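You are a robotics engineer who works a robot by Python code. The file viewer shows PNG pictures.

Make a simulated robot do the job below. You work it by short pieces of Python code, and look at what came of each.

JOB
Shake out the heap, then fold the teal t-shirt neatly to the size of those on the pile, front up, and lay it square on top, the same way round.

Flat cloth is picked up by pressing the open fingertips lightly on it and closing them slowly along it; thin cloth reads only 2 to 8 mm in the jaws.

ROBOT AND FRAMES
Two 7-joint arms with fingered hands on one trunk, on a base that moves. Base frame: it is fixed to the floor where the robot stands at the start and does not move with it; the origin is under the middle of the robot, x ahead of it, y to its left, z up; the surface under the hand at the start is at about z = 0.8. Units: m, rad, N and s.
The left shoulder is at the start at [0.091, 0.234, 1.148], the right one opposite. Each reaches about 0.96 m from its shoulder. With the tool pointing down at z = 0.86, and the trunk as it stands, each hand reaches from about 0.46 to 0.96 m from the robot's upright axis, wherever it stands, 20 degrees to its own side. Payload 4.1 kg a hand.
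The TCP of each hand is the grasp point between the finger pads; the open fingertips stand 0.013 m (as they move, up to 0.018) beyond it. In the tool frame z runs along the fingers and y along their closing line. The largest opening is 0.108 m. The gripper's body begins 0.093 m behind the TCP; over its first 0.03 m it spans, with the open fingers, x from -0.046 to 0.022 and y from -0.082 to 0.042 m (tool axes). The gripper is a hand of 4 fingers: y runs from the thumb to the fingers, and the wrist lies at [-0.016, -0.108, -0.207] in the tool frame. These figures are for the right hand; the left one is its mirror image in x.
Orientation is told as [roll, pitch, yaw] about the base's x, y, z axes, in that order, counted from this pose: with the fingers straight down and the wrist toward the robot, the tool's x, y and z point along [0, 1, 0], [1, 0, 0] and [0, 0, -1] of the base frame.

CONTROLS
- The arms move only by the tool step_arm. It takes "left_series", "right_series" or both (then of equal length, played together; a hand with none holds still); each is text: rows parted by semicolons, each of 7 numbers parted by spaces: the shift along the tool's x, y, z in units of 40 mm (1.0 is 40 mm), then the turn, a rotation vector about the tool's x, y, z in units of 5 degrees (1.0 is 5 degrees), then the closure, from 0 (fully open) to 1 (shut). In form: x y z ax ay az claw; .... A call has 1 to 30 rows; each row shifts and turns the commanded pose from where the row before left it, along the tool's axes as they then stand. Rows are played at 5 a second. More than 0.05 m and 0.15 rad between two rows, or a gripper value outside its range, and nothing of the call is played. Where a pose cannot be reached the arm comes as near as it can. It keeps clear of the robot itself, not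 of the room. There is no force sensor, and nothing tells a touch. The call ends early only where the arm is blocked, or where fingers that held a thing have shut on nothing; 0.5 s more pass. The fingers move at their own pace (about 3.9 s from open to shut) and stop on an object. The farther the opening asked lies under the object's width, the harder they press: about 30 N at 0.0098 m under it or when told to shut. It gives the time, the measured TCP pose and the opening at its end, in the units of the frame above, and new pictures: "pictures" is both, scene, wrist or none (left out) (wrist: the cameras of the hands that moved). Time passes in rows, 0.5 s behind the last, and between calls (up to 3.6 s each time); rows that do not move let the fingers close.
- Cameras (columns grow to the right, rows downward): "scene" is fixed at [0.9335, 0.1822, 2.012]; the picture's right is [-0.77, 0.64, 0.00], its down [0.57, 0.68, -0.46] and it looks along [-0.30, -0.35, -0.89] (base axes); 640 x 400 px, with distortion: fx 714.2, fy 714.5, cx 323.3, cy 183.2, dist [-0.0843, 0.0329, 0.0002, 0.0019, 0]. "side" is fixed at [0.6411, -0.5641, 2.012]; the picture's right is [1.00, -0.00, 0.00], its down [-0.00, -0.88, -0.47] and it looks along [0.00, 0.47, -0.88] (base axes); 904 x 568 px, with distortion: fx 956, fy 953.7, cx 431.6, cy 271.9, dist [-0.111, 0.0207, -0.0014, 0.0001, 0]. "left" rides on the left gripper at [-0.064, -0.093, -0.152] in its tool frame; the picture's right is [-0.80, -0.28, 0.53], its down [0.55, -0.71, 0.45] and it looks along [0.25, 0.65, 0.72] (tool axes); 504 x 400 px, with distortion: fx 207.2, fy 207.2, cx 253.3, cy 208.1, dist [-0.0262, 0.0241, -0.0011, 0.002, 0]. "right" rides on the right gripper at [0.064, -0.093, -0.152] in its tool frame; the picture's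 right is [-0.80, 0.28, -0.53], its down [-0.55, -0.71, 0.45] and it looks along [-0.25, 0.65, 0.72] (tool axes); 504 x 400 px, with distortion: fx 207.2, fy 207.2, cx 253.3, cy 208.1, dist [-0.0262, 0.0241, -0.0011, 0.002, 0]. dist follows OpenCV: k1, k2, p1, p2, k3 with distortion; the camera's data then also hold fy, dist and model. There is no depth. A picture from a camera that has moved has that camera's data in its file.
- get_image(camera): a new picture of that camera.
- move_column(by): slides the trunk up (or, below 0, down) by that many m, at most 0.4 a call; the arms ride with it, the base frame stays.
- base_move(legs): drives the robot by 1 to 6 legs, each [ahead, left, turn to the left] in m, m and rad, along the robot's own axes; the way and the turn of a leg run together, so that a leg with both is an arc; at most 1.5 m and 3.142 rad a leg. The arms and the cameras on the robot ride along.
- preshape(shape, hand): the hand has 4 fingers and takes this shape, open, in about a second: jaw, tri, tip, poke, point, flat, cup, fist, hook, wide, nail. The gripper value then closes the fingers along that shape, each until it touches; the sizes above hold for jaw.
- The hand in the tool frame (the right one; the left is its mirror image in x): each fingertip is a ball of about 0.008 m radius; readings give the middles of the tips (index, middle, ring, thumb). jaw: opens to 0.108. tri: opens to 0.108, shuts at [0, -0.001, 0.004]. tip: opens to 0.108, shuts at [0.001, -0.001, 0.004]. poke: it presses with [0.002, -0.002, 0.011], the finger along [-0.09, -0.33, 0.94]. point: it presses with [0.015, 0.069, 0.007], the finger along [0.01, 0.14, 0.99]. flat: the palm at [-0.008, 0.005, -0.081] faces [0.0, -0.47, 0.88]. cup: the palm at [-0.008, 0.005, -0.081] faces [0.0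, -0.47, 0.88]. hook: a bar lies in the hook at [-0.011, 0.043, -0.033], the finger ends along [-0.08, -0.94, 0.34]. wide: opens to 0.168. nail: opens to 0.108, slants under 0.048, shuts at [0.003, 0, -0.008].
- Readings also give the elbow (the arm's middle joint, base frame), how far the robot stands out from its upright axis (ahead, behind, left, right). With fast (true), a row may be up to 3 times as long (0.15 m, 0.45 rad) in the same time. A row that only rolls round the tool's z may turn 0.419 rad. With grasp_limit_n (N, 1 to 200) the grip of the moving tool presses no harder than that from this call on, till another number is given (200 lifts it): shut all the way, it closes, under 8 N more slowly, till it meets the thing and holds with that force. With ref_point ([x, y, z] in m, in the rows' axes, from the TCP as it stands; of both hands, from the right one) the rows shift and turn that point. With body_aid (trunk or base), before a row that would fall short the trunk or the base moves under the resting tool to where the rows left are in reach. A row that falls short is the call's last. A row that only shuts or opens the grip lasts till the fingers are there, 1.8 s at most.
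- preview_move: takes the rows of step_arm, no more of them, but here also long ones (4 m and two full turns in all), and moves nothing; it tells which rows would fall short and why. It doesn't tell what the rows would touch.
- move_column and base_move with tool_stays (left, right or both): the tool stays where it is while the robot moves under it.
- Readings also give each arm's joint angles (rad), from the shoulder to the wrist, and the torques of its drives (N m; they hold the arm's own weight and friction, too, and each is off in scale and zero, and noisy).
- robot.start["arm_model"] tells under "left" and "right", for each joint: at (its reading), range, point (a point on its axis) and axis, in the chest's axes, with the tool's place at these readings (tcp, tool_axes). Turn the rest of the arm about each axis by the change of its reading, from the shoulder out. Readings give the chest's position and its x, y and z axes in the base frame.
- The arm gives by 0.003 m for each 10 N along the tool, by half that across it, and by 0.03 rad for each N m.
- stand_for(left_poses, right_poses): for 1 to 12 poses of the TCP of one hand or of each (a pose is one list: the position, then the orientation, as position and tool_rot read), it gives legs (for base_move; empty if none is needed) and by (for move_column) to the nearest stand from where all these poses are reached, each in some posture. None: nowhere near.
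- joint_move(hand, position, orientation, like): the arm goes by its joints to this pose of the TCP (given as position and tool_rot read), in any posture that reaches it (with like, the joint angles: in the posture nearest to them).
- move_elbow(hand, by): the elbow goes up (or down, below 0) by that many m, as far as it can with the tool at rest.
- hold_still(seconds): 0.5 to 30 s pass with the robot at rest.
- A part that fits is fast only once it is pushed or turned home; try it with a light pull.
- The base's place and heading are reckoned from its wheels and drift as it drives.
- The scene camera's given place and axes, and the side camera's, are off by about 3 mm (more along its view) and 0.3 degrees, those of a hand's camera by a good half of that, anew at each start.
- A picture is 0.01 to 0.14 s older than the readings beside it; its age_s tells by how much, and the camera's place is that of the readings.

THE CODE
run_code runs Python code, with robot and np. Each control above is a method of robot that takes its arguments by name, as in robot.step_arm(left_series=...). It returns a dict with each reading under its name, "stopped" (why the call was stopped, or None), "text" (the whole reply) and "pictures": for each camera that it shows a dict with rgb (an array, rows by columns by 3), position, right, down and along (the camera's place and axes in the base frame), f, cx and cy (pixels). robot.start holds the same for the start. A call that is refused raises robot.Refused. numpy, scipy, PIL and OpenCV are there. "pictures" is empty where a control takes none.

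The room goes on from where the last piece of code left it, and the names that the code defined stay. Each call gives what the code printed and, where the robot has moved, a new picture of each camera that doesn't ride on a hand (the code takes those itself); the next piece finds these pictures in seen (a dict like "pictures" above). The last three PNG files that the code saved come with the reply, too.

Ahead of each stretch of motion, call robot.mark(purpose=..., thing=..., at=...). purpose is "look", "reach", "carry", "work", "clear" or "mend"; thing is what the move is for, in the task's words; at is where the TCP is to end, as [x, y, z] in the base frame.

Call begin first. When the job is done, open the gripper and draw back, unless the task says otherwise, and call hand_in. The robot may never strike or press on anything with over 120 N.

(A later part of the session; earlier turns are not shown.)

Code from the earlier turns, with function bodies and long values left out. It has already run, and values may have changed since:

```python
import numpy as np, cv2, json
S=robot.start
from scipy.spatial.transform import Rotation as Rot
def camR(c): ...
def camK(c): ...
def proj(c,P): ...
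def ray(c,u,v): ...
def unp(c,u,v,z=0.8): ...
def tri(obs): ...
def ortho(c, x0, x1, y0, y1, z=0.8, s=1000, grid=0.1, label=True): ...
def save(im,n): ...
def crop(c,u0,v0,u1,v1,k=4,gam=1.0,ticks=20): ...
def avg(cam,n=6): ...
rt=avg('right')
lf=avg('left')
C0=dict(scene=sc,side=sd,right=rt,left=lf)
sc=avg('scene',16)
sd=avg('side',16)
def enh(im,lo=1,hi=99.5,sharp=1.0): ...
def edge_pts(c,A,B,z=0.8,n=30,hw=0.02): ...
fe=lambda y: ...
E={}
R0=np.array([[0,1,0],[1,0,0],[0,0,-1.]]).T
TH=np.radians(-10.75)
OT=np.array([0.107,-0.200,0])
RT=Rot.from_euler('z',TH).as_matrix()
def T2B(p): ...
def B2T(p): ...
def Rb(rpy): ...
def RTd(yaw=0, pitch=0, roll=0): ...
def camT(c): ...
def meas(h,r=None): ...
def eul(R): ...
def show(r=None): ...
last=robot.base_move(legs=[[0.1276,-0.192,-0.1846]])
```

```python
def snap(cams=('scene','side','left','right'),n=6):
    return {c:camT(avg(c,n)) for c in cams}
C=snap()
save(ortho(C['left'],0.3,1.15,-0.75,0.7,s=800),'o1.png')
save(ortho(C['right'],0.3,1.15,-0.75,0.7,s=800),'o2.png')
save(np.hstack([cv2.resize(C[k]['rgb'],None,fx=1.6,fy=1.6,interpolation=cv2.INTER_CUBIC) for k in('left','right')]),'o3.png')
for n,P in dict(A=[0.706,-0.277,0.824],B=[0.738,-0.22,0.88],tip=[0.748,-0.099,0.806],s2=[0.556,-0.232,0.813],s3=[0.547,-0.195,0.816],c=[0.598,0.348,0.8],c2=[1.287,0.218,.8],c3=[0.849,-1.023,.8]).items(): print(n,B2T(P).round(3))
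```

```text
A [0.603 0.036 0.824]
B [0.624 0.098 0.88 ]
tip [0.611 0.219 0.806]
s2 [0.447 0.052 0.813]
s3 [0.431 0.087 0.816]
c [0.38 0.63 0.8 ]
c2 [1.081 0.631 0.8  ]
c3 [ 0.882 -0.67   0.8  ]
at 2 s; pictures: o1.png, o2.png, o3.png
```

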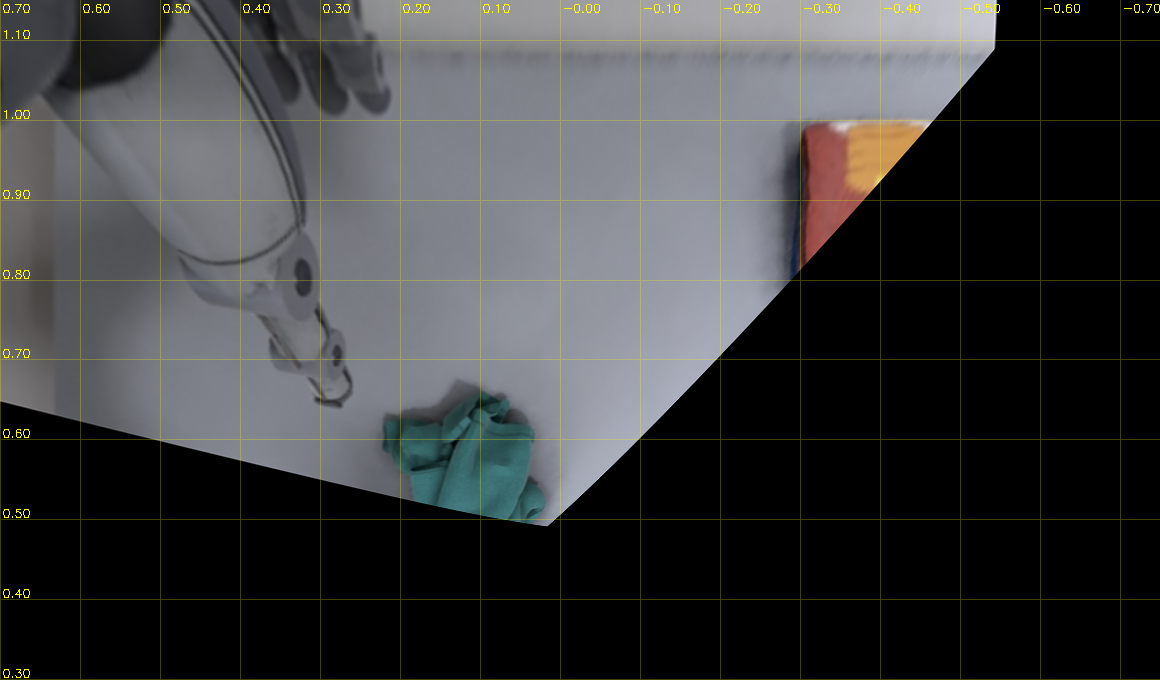

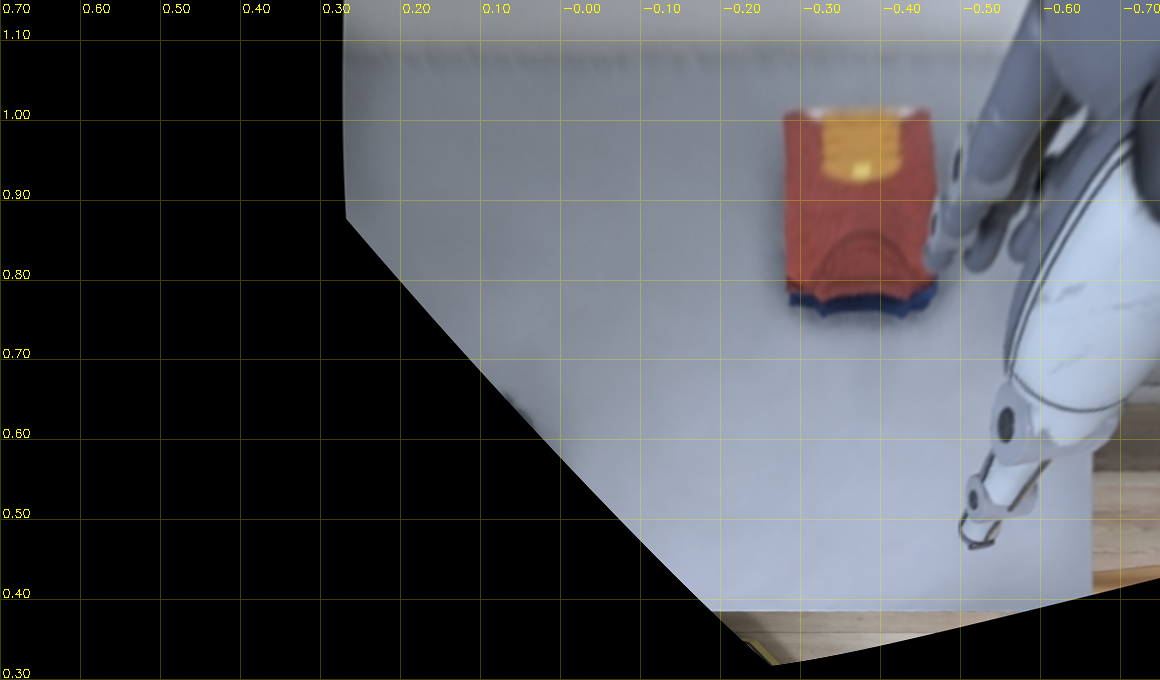

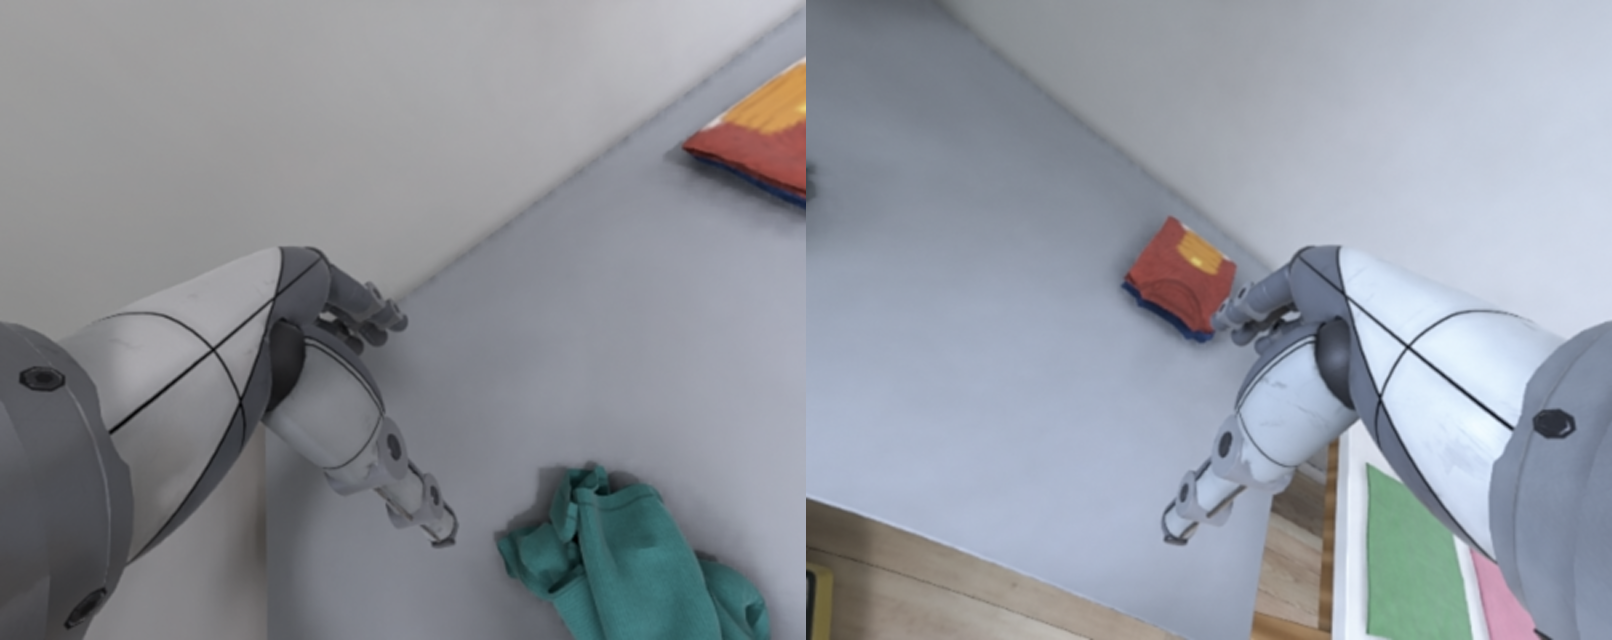

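```python
C1=snap(n=12)
for z in (0.83,):
    a=ortho(C1['scene'],0.72,1.04,-0.54,-0.22,z=z,s=1800,grid=0.05)
    b=ortho(C1['right'],0.72,1.04,-0.54,-0.22,z=z,s=1800,grid=0.05)
    c=ortho(C1['left'],0.72,1.04,-0.54,-0.22,z=z,s=1800,grid=0.05)
    save(np.hstack([a,b,c]),'a.png')
save(crop(C1['right'],185,125,280,222,9,0.8,10),'b.png')
```

```text
at 2 s; pictures: a.png, b.png
```

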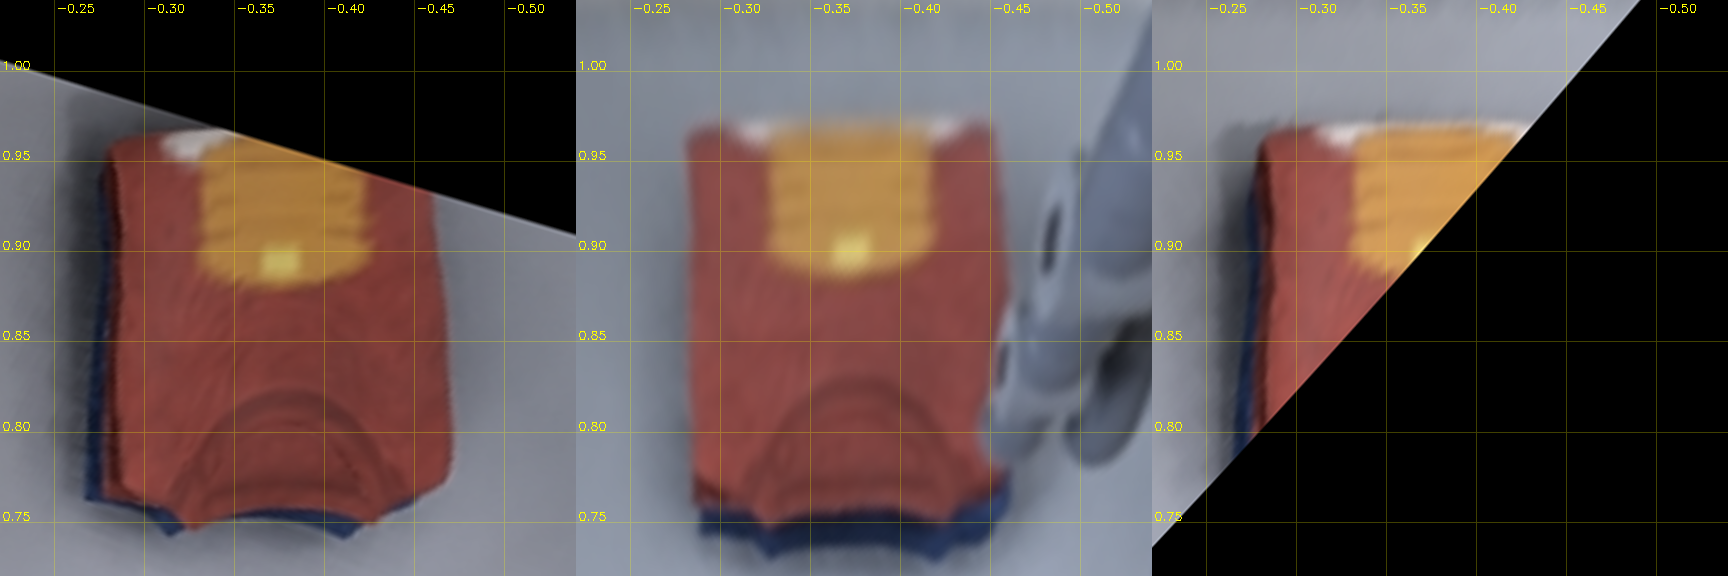

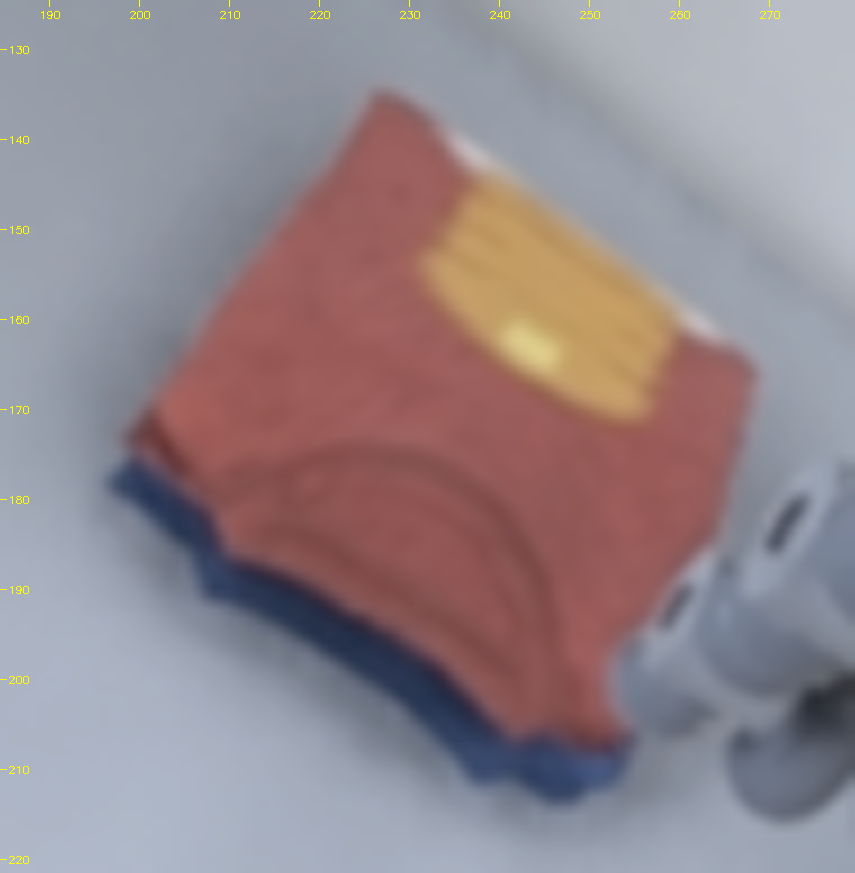

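```python
from scipy.interpolate import CubicSpline, PchipInterpolator
from scipy.spatial.transform import RotationSpline, Slerp
CMD={}
def sync(claws=None):
    for h in('left','right'):
        p,R=meas(h); c=CMD[h][2] if h in CMD else 0.
        CMD[h]=(p,R,c)
sync()
def ease(n,a=0.25):
    t=(np.arange(n*20)+.5)/(n*20); v=np.minimum(1,np.minimum(t,1-t)/a+0.15); s=np.cumsum(v); s/=s[-1]
    return s[19::20]
def line(st,p=None,R=None,c=None,n=5,e=True):
    p0,R_0,c0=st; p=p0 if p is None else np.array(p,float); R=R_0 if R is None else R; c=c0 if c is None else c
    rv=Rot.from_matrix(R@R_0.T).as_rotvec()
    ss=ease(n) if e else (np.arange(n)+1)/n
    return [(p0+(p-p0)*s,Rot.from_rotvec(rv*s).as_matrix()@R_0,c0+(c-c0)*s) for s in ss]
def spline(st,wps,n,e=True,ts=None):
    # wps: list of (p,R,c); None keeps
    L=[st]
    for p,R,c in wps:
        q=L[-1];L.append((q[0] if p is None else np.array(p,float),q[1] if R is None else R,q[2] if c is None else c))
    P=np.array([l[0] for l in L])
    if ts is None:
        d=np.linalg.norm(np.diff(P,axis=0),axis=1)
        a=np.array([Rot.from_matrix(L[i+1][1]@L[i][1].T).magnitude() for i in range(len(L)-1)])
        d=np.maximum(np.maximum(d,a*0.3),1e-3);ts=np.r_[0,np.cumsum(d)]
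    ts=np.array(ts,float);ts=ts/ts[-1]
    fp=PchipInterpolator(ts,P);sl=Slerp(ts,Rot.from_matrix([l[1] for l in L]))
    ss=np.clip(ease(n) if e else (np.arange(n)+1)/n,0,1)
    return [(fp(s),sl(s).as_matrix(),float(np.interp(s,ts,[l[2] for l in L]))) for s in ss]
def rows(st,path):
    out=[];p0,R_0,_=st;mx=[0,0]
    for p,R,c in path:
        d=R_0.T@(p-p0);w=Rot.from_matrix(R_0.T@R).as_rotvec()
        mx=[max(mx[0],np.linalg.norm(d)),max(mx[1],np.linalg.norm(w))]
        out.append(' '.join(f'{v:.5f}' for v in np.r_[d/0.04,np.degrees(w)/5,np.clip(c,0,1)]))
        p0,R_0=p,R
    return '; '.join(out),np.round(mx,3)
def mk(L,Rr):
    kw={}
    if L and Rr:
        n=max(len(L),len(Rr));L=L+[L[-1]]*(n-len(L));Rr=Rr+[Rr[-1]]*(n-len(Rr))
    mxs=[]
    if L: kw['left_series'],m=rows(CMD['left'],L);mxs.append(m)
    if Rr: kw['right_series'],m=rows(CMD['right'],Rr);mxs.append(m)
    return kw,mxs
def prev(L=None,Rr=None):
    kw,m=mk(L,Rr); r=robot.preview_move(**kw); print(m,r['text'][:900]); return r
def go(L=None,Rr=None,quiet=False,**k):
    global last
    kw,m=mk(L,Rr)
    last=robot.step_arm(**kw,**k)
    if L: CMD['left']=L[-1]
    if Rr: CMD['right']=Rr[-1]
    if not quiet: show()
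    for h,pp in(('left',L),('right',Rr)):
        if pp:
            p,R=meas(h);print(' err',h,((p-CMD[h][0])*1000).round(1),np.degrees(Rot.from_matrix(R@CMD[h][1].T).as_rotvec()).round(1),end=';')
    print()
    if last['stopped']: print('STOPPED',last['stopped'])
    extra=[l for l in last['text'].split('\n') if not l.startswith(('left_','right_','t:','trunk travel','robot x','stands out','chest'))]
    if extra: print(extra)
    return last
def mark(purpose,thing,p): robot.mark(purpose=purpose,thing=thing,at=[float(round(v,3)) for v in T2B(p)])
cw=lambda w:1-w/0.108
L=spline(CMD['left'],[([0.60,0.205,0.90],RTd(0),cw(0.07))],18)
Rr=spline(CMD['right'],[([0.46,-0.08,1.0],RTd(20),0.3),([0.425,0.07,0.90],RTd(30,-15),cw(0.05))],18)
prev(L,Rr)
print(RTd(0,-15)[:,2])
L2=L+line(L[-1],[0.60,0.205,0.815],n=4);R2=Rr+line(Rr[-1],[0.44,0.08,0.815],n=4)
prev(L2,R2)
```

```text
[array([0.016, 0.   ]), array([0.034, 0.058])] every row is in reach
left fingertips at the last pose, as now bent (base frame): [[0.791, -0.129, 0.897], [0.796, -0.111, 0.897], [0.799, -0.093, 0.901], [0.674, -0.091, 0.899]]
right fingertips at the last pose, as now bent (base frame): [[0.589, -0.18, 0.912], [0.596, -0.198, 0.913], [0.601, -0.215, 0.917], [0.483, -0.235, 0.883]]
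[ 0.25881905  0.         -0.96592583]
[array([0.026, 0.   ]), array([0.034, 0.058])] every row is in reach
left fingertips at the last pose, as now bent (base frame): [[0.791, -0.129, 0.812], [0.796, -0.111, 0.812], [0.799, -0.093, 0.816], [0.675, -0.091, 0.814]]
right fingertips at the last pose, as now bent (base frame): [[0.606, -0.174, 0.827], [0.613, -0.191, 0.828], [0.618, -0.209, 0.832], [0.5, -0.228, 0.798]]
at 2 s; pictures: scene, side
```

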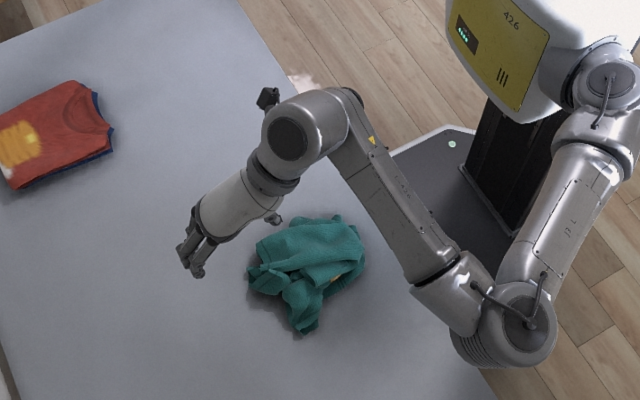

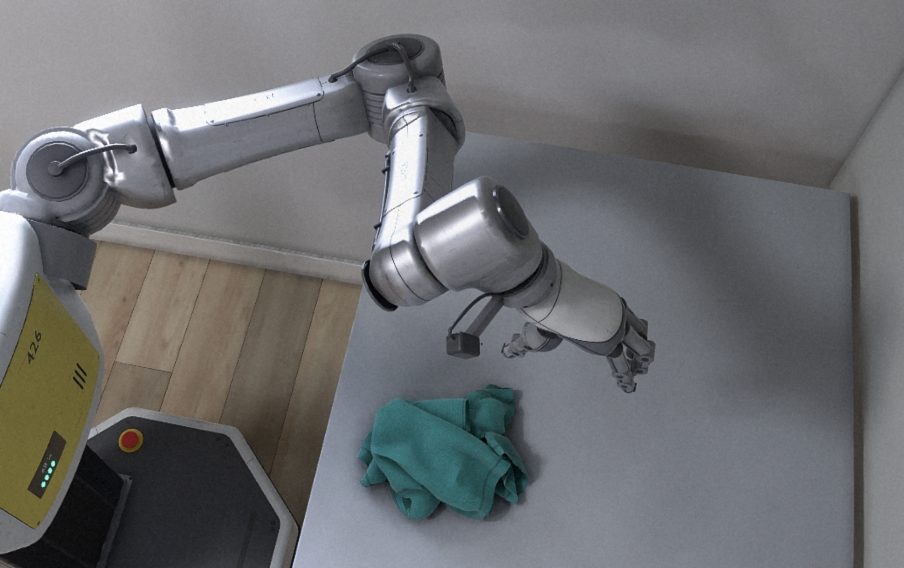

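```python
L=spline(CMD['left'],[([0.60,0.215,0.91],RTd(0),cw(0.07))],16)
Rr=spline(CMD['right'],[([0.45,-0.10,0.99],RTd(18,-4),0.3),([0.42,0.045,0.91],RTd(25,-8),cw(0.05))],16)
mark('reach','sleeves of the teal t-shirt',[0.60,0.215,0.91])
go(L,Rr)
C=snap()
save(crop(C['left'],200,100,504,400,3,0.8),'a.png');save(crop(C['right'],0,100,304,400,3,0.8),'b.png')
print(last['left_fingertips'],last['right_fingertips'])
```

```text
t 6.5 stopped None
left [0.5988 0.2163 0.9116] ypr [0.  0.1 0. ] w 0.0691 elb [0.33 0.52 1.04] q [ 0.85  1.07 -0.87  2.31  0.74 -1.53  1.28] tau [17.55, 11.32, 7.75, 0.69, -1.65, 0.43, 0.11]
right [0.417  0.0463 0.9105] ypr [25.1 -7.8 -0. ] w 0.0494 elb [ 0.47 -0.31  1.08] q [ 1.32  0.51 -1.11  2.36 -2.42  1.75 -1.67] tau [25.46, 4.36, 6.78, 1.94, -0.3, -0.1, -0.01]
base [ 0.0056 -0.0046] 0.21 chest z 1.1312
 err left [-1.2  1.3  1.6] [-0.   0.1  0. ]; err right [-3.   1.3  0.5] [-0.1  0.2  0.1];
["left joints allow a turn about the tool's z of: [4.189, -1.571]", "right joints allow a turn about the tool's z of: [1.92, -1.047]"]
[[-0.0074, 0.0431, 0.0039], [0.0099, 0.0431, 0.0042], [0.0273, 0.0441, -0.0002], [0.0045, -0.0435, 0.0026]] [[0.0078, 0.0323, 0.004], [-0.0103, 0.0333, 0.0034], [-0.0279, 0.0341, -0.0001], [-0.0031, -0.0322, 0.0029]]
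at 7 s; pictures: scene, side, a.png, b.png
```

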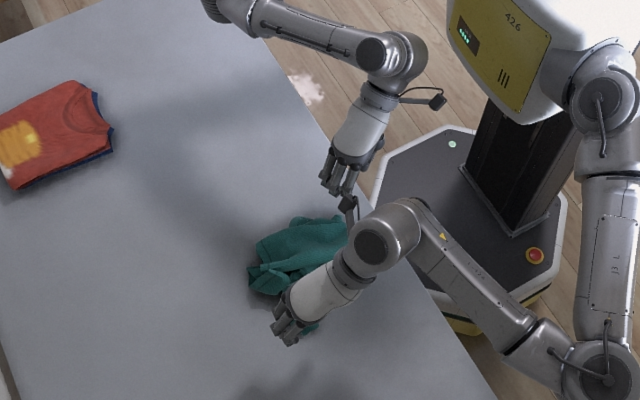

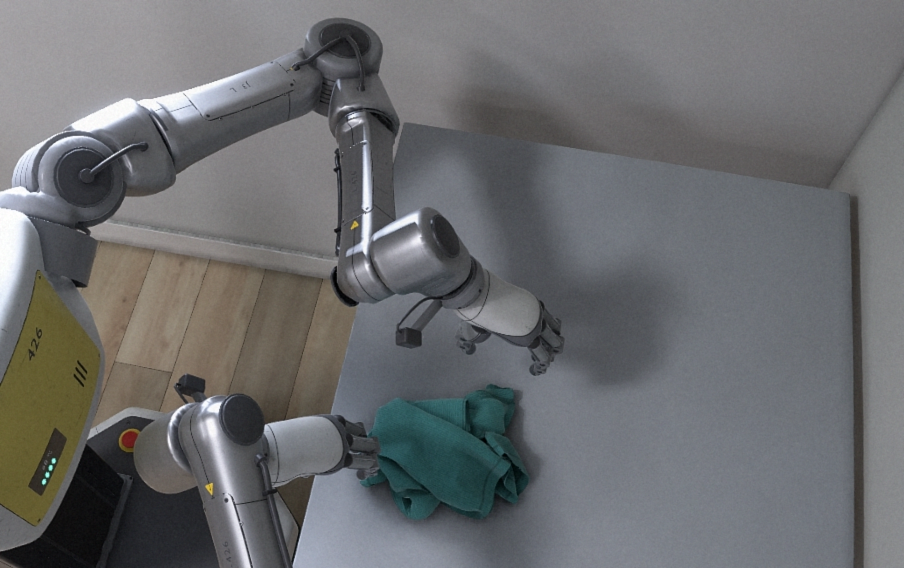

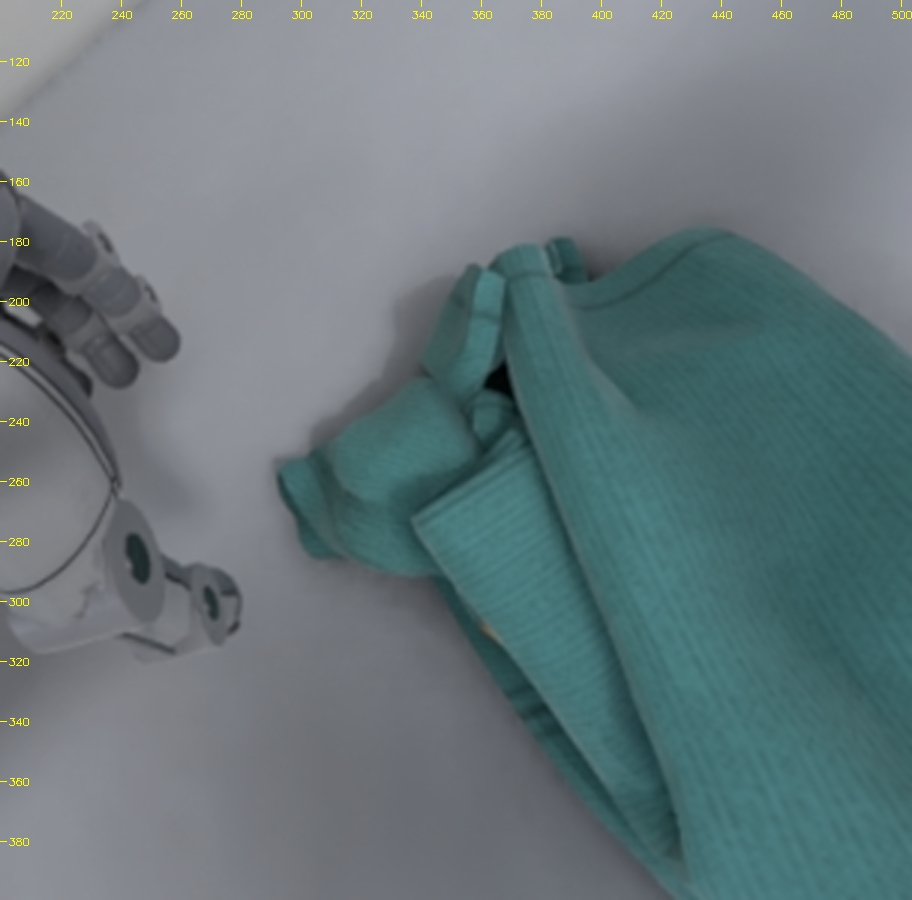

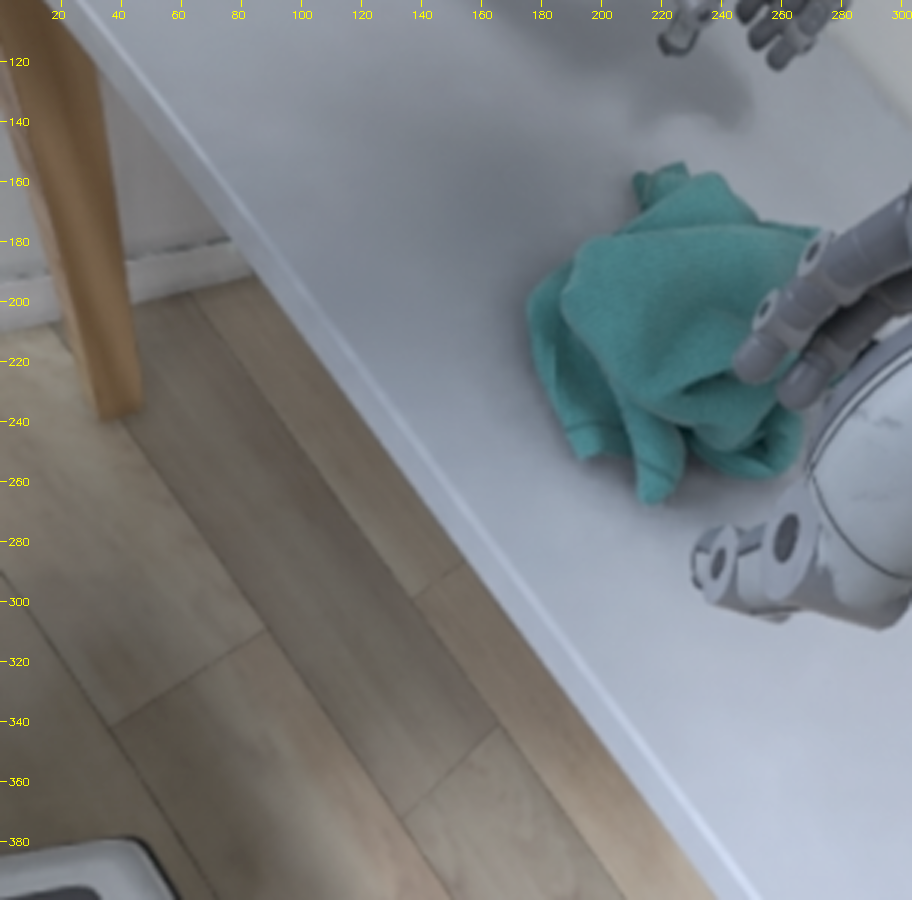

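```python
sdT=camT(C0['side']);scT=camT(C0['scene']);rtT=camT(C0['right'])
for n,o in dict(s3=[(C['right'],194,252),(sdT,358,456),(rtT,106,219)],s2=[(C['right'],217,267),(sdT,362,484),(rtT,127,227)],topc=[(C['right'],217,234),(sdT,373,455),(rtT,117,205)],topl=[(C['right'],188,199),(sdT,378,409),(rtT,90,184)],
  sl1a=[(C['left'],293,255),(sdT,512,390),(scT,303,334)],sl1b=[(C['left'],303,284),(sdT,490,384),(scT,317,326)],slf=[(C['left'],337,273),(sdT,465,399),(scT,316,286)]).items():
    P,r=tri(o);print(n,P.round(4),r)
a=ortho(C['right'],0.38,0.56,-0.02,0.2,z=0.815,s=3000,grid=0.02)
b=ortho(sdT,0.38,0.56,-0.02,0.2,z=0.815,s=3000,grid=0.02)
save(np.hstack([a,b]),'a.png')
a=ortho(C['left'],0.5,0.68,0.08,0.28,z=0.815,s=3000,grid=0.02)
b=ortho(scT,0.5,0.68,0.08,0.28,z=0.815,s=3000,grid=0.02)
c=ortho(sdT,0.5,0.68,0.08,0.28,z=0.815,s=3000,grid=0.02)
save(np.hstack([a,b,c]),'b.png')
```

```text
s3 [0.4311 0.0861 0.8145] [0.0016 0.0014 0.0007]
s2 [0.4444 0.0518 0.8133] [0.0006 0.0007 0.0011]
topc [0.4532 0.0845 0.8438] [0.001  0.0007 0.0016]
topl [0.4482 0.1414 0.8489] [0.0021 0.0022 0.0012]
sl1a [0.6143 0.2152 0.8176] [0.0081 0.0018 0.0084]
sl1b [0.583  0.2181 0.8129] [0.003  0.0004 0.0028]
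slf [0.5578 0.1709 0.8701] [0.0039 0.0025 0.0029]
at 7 s; pictures: a.png, b.png
```

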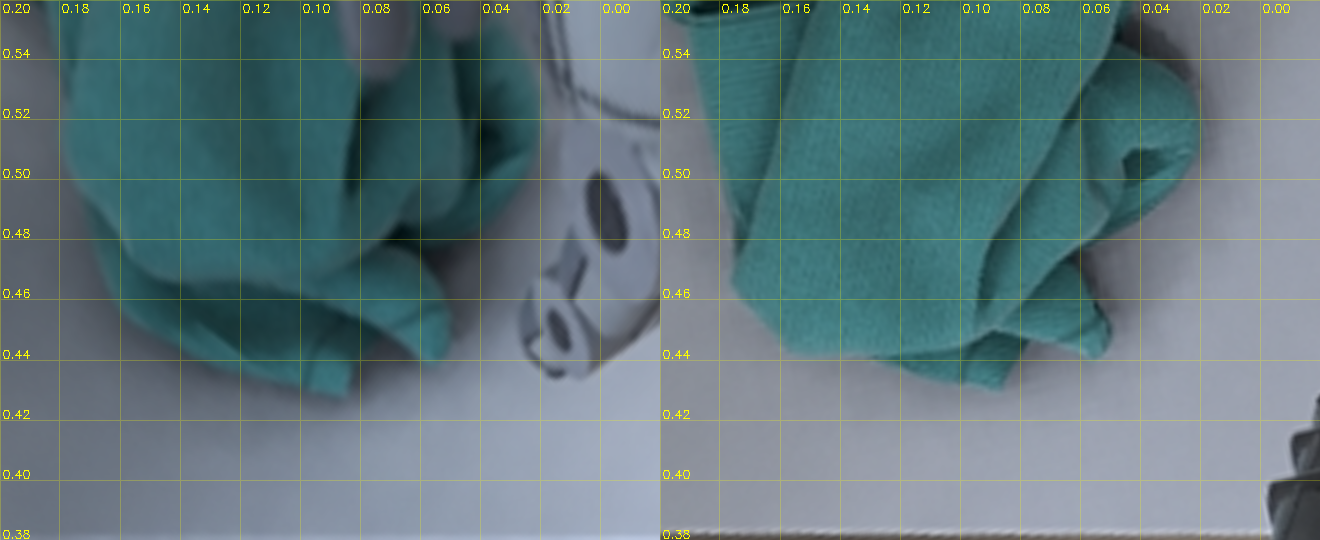

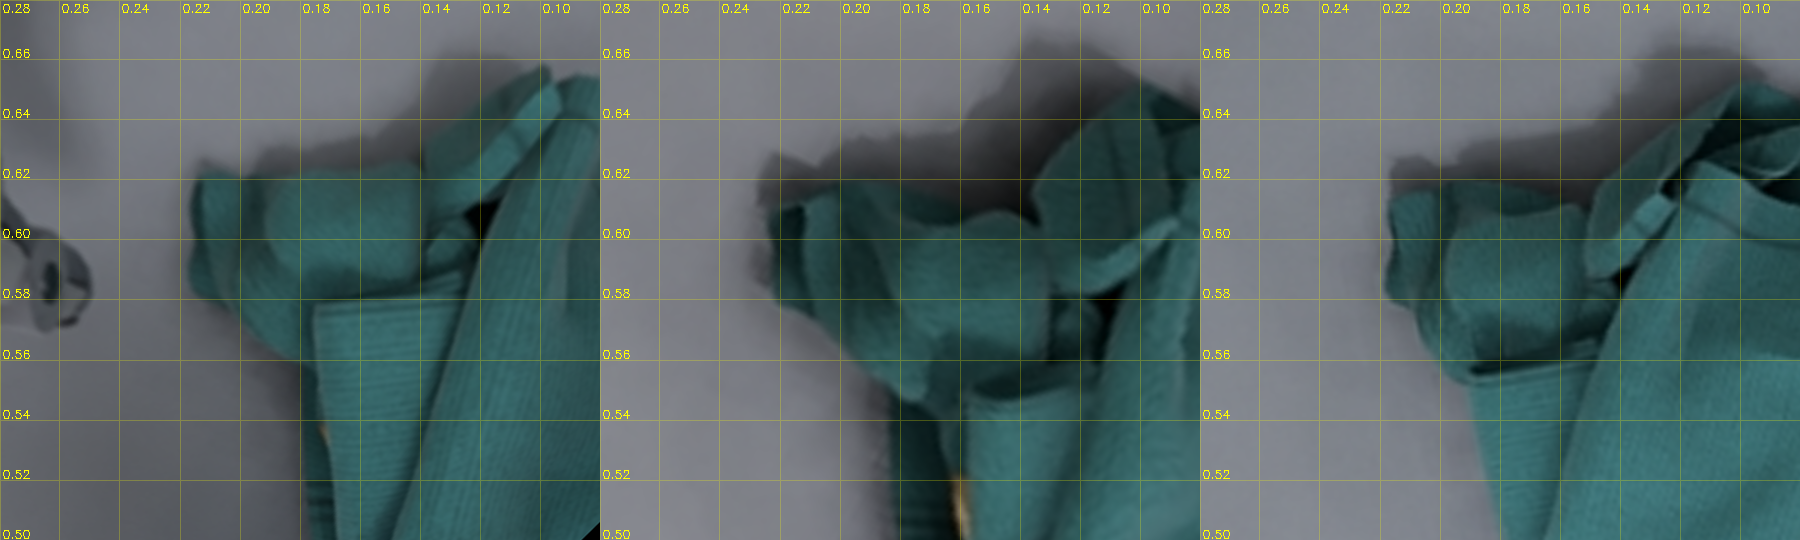

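```python
L=spline(CMD['left'],[([0.598,0.203,0.86],RTd(-12),cw(0.07)),([0.598,0.201,0.813],RTd(-12),cw(0.07))],11,ts=[0,7,11])
Rr=spline(CMD['right'],[([0.441,0.066,0.875],RTd(-32),cw(0.056)),([0.444,0.069,0.813],RTd(-32),cw(0.056))],15,ts=[0,10,15])
L=[L[0]]*0+L
r=prev(L,Rr)
```

```text
[array([0.015, 0.037]), array([0.016, 0.123])] every row is in reach
left fingertips at the last pose, as now bent (base frame): [[0.768, -0.136, 0.81], [0.775, -0.12, 0.81], [0.782, -0.104, 0.814], [0.693, -0.092, 0.811]]
right fingertips at the last pose, as now bent (base frame): [[0.583, -0.229, 0.81], [0.571, -0.243, 0.81], [0.561, -0.256, 0.814], [0.528, -0.193, 0.81]]
at 7 s; pictures: scene, side
```

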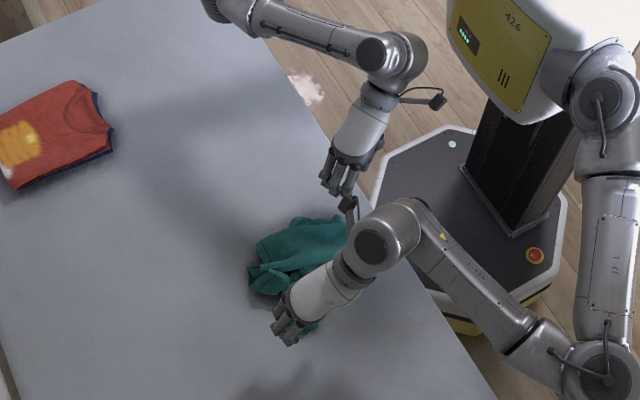

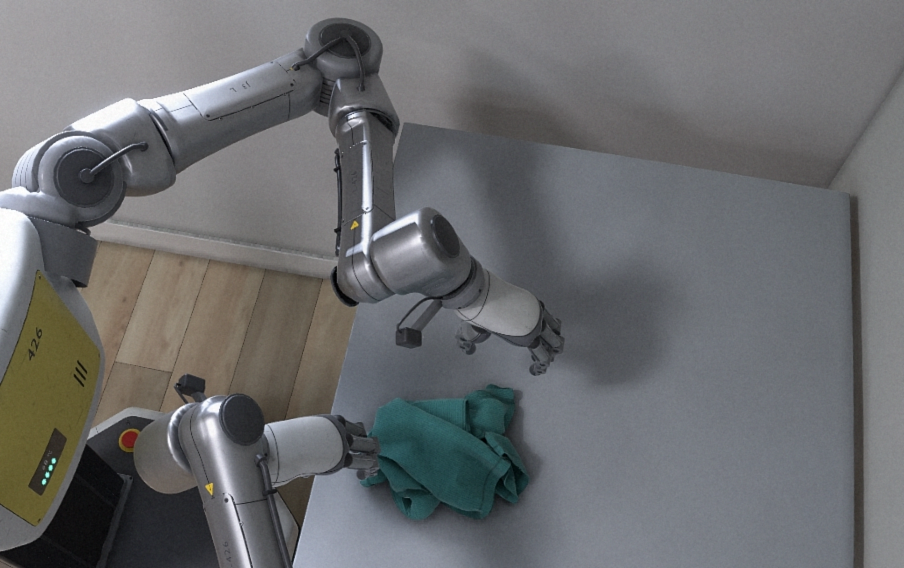

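```python
mark('reach','sleeves of the teal t-shirt',[0.598,0.201,0.813])
go(L,Rr)
C=snap(n=3)
def hands(C,name='h.png',k=3):
    save(np.hstack([crop(C['left'],170,150,400,340,k,0.8),crop(C['right'],104,150,334,340,k,0.8)]),name)
hands(C)
print(last['left_fingertips'],last['right_fingertips'])
```

```text
t 9.9 stopped None
left [0.5966 0.202  0.8139] ypr [-11.9   0.2  -0.1] w 0.069 elb [0.3  0.52 1.  ] q [ 0.71  1.03 -0.98  2.21  0.58 -1.27  1.1 ] tau [15.74, 11.63, 8.17, 2.6, -1.64, 0.42, 0.07]
right [0.4417 0.07   0.8133] ypr [-31.9  -0.1  -0.2] w 0.055 elb [ 0.47 -0.15  1.17] q [ 1.7   0.18 -1.65  1.81 -1.95  1.7  -0.59] tau [26.4, 6.8, 6.08, 0.68, 0.13, 0.33, 0.14]
base [ 0.0056 -0.0046] 0.21 chest z 1.1284
 err left [-1.4  1.   0.9] [-0.1  0.2  0.1]; err right [-2.3  1.   0.3] [-0.2 -0.   0.1];
["left joints allow a turn about the tool's z of: [4.014, -0.175]", "right joints allow a turn about the tool's z of: [0.0, -3.142]"]
[[-0.0074, 0.0431, 0.0039], [0.0099, 0.0431, 0.0042], [0.0273, 0.0441, -0.0002], [0.0045, -0.0435, 0.0026]] [[0.0087, 0.0349, 0.0034], [-0.0102, 0.0354, 0.0034], [-0.0271, 0.0355, -0.0001], [-0.0025, -0.0347, 0.0031]]
at 10 s; pictures: scene, side, h.png
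```

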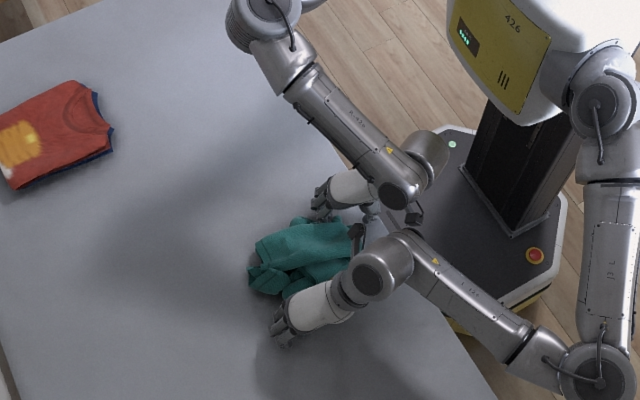

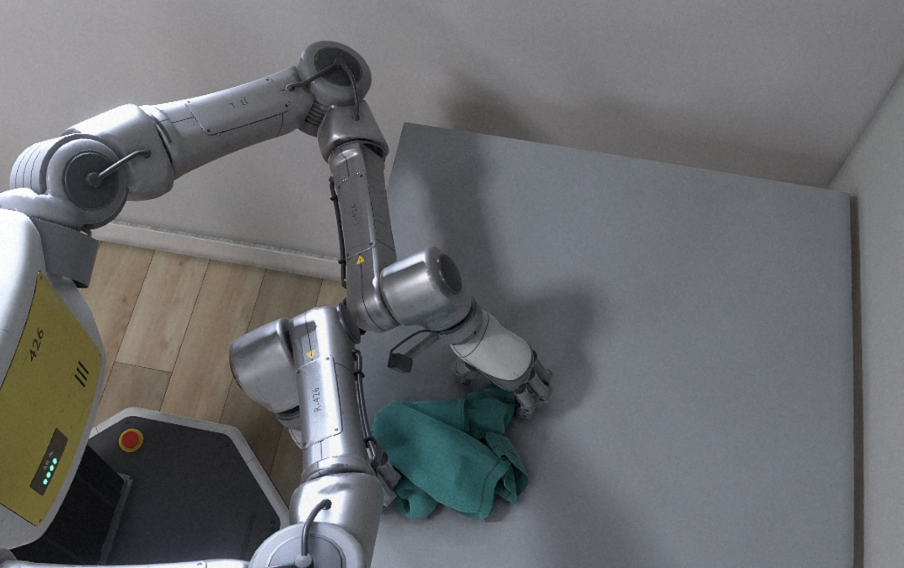

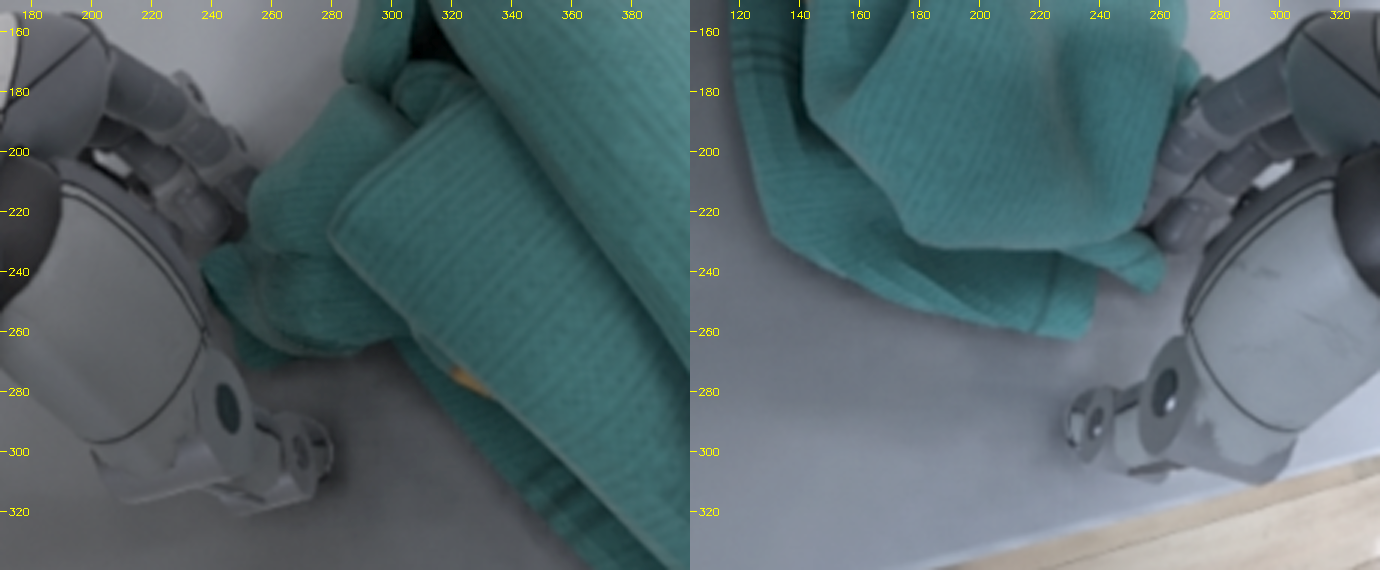

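```python
L=line(CMD['left'],[0.597,0.196,0.811],c=cw(0.055),n=3);L+=line(L[-1],c=1,n=10,e=False);L+=[L[-1]]*2
Rr=line(CMD['right'],[0.447,0.078,0.811],c=cw(0.05),n=3);Rr+=line(Rr[-1],c=1,n=10,e=False);Rr+=[Rr[-1]]*2
mark('reach','sleeves of the teal t-shirt',[0.597,0.196,0.811])
go(L,Rr)
C=snap(n=3);hands(C)
print(last['left_fingertips'],last['right_fingertips'])
```

```text
t 15.3 stopped None
left [0.5952 0.1975 0.813 ] ypr [-11.9   0.   -0.2] w 0.0084 elb [0.3  0.52 0.99] q [ 0.71  1.02 -0.98  2.21  0.56 -1.28  1.11] tau [16.09, 11.38, 6.35, 1.66, -1.21, 0.09, 0.12]
right [0.4445 0.0794 0.8138] ypr [-31.9  -0.2  -0.1] w 0.0041 elb [ 0.47 -0.15  1.17] q [ 1.7   0.17 -1.65  1.78 -1.95  1.7  -0.61] tau [24.68, 6.48, 4.9, 0.9, 0.4, 0.25, -0.07]
base [ 0.0056 -0.0046] 0.21 chest z 1.1284
 err left [-1.8  1.5  2. ] [-0.2  0.   0.1]; err right [-2.5  1.4  2.8] [-0.2 -0.1  0.1];
["left joints allow a turn about the tool's z of: [4.014, 0.0]", "right joints allow a turn about the tool's z of: [0.0, -3.142]"]
[[-0.0041, 0.0137, 0.0041], [0.0096, 0.0103, 0.0023], [0.0275, 0.0068, -0.0006], [-0.0023, -0.004, -0.0005]] [[0.0067, 0.0167, 0.0063], [-0.0106, 0.0071, 0.002], [-0.0272, 0.006, -0.0003], [0.0031, 0.0044, -0.002]]
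at 15 s; pictures: scene, side, h.png
```

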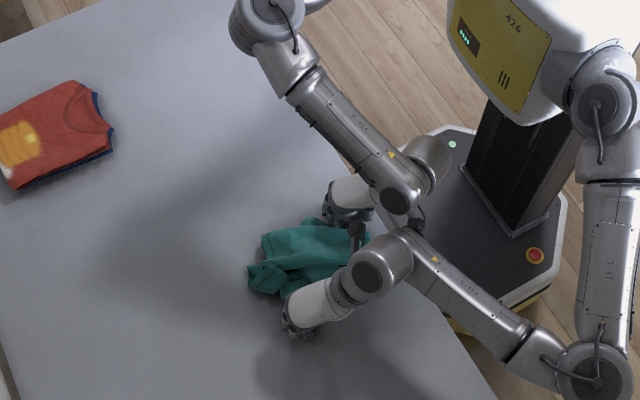

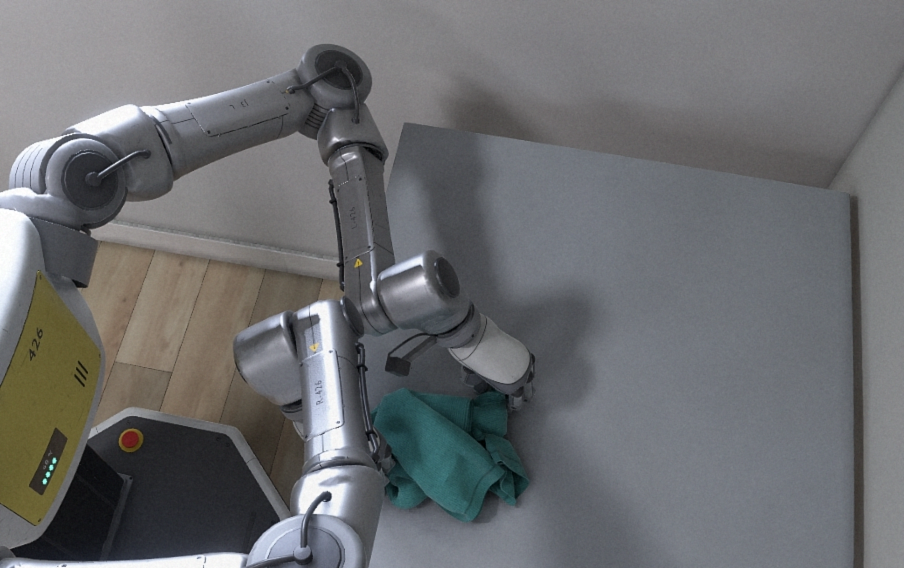

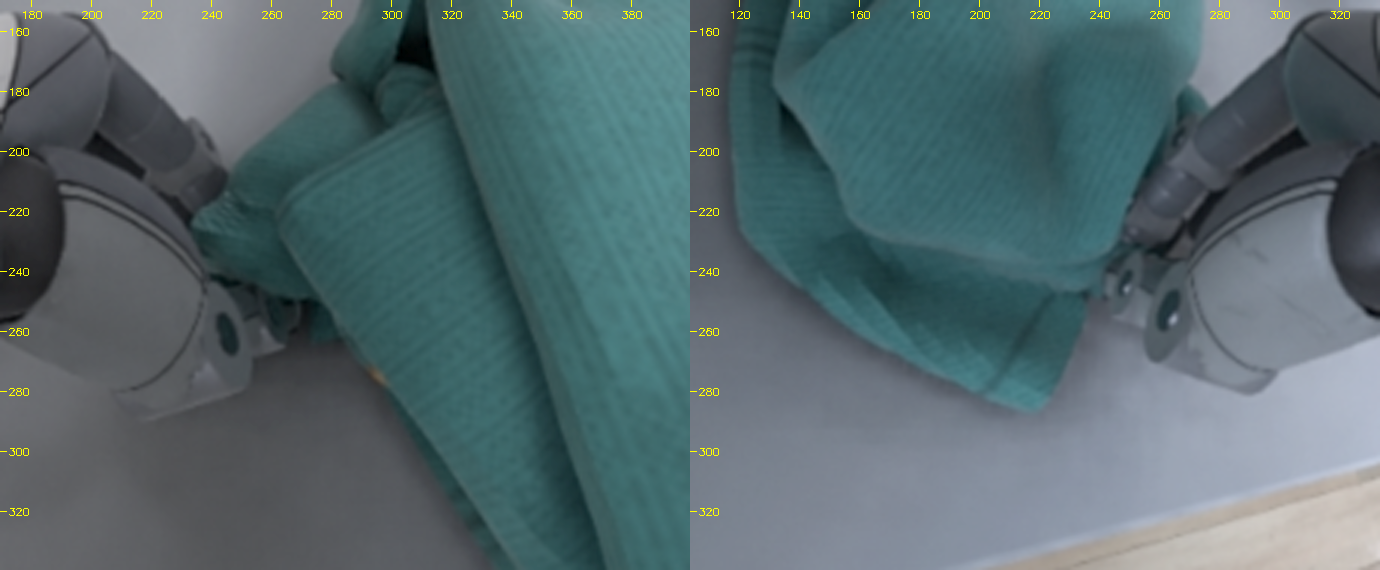

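```python
show()
L=spline(CMD['left'],[([0.60,0.197,0.87],RTd(-12),1),([0.615,0.185,1.04],RTd(-15,-10),1)],14,ts=[0,4,14])
Rr=spline(CMD['right'],[([0.45,0.06,0.87],RTd(-28),1),([0.57,-0.10,1.04],RTd(10,-10),1)],14,ts=[0,4,14])
prev(L,Rr)
mark('work','shake out the teal t-shirt',[0.615,0.185,1.04])
go(L,Rr)
C=snap(n=3)
def both(C,name='h.png',k=1.7): save(np.hstack([cv2.resize(C[c]['rgb'],None,fx=k,fy=k,interpolation=cv2.INTER_CUBIC) for c in('left','right')]),name)
both(C)
print(last['left_fingertips'],last['right_fingertips'])
```

```text
t 15.3 stopped None
left [0.5952 0.1975 0.813 ] ypr [-11.9   0.   -0.2] w 0.0084 elb [0.3  0.52 0.99] q [ 0.71  1.02 -0.98  2.21  0.56 -1.28  1.11] tau [16.09, 11.38, 6.35, 1.66, -1.21, 0.09, 0.12]
right [0.4445 0.0794 0.8138] ypr [-31.9  -0.2  -0.1] w 0.0041 elb [ 0.47 -0.15  1.17] q [ 1.7   0.17 -1.65  1.78 -1.95  1.7  -0.61] tau [24.68, 6.48, 4.9, 0.9, 0.4, 0.25, -0.07]
base [ 0.0056 -0.0046] 0.21 chest z 1.1284
[array([0.022, 0.022]), array([0.038, 0.084])] every row is in reach
left fingertips at the last pose, as now bent (base frame): [[0.755, -0.14, 1.039], [0.758, -0.126, 1.04], [0.762, -0.109, 1.042], [0.74, -0.131, 1.04]]
right fingertips at the last pose, as now bent (base frame): [[0.664, -0.395, 1.038], [0.654, -0.413, 1.041], [0.652, -0.429, 1.042], [0.651, -0.398, 1.044]]
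t 18.7 stopped None
left [0.6137 0.1861 1.0412] ypr [-14.9 -10.1   0.1] w 0.0066 elb [0.34 0.53 1.11] q [ 1.02  1.14 -0.74  2.34  0.92 -1.42  1.09] tau [17.04, 12.06, 8.51, -1.88, -1.98, -0.24, 0.01]
right [ 0.5683 -0.0982  1.0419] ypr [ 10.2 -10.1  -0.1] w 0.0011 elb [ 0.37 -0.45  1.33] q [ 1.91  1.11 -1.55  2.13 -2.    1.14 -1.72] tau [24.34, 4.69, 6.18, -3.01, -0.3, 0.27, -0.12]
base [ 0.0056 -0.0046] 0.21 chest z 1.1311
 err left [-1.3  1.1  1.2] [ 0.1 -0.1  0.2]; err right [-1.7  1.8  1.9] [-0.1 -0.1  0.2];
["left joints allow a turn about the tool's z of: [4.014, -1.745]", "right joints allow a turn about the tool's z of: [5.411, -0.698]"]
[[-0.0032, 0.0124, 0.0041], [0.0102, 0.0097, 0.004], [0.0272, 0.0062, 0.0], [-0.0023, -0.004, -0.0005]] [[0.0127, 0.0161, 0.0067], [-0.0109, 0.003, 0.0012], [-0.0278, 0.0048, -0.0001], [0.0049, 0.0067, -0.0022]]
at 19 s; pictures: scene, side, h.png
```

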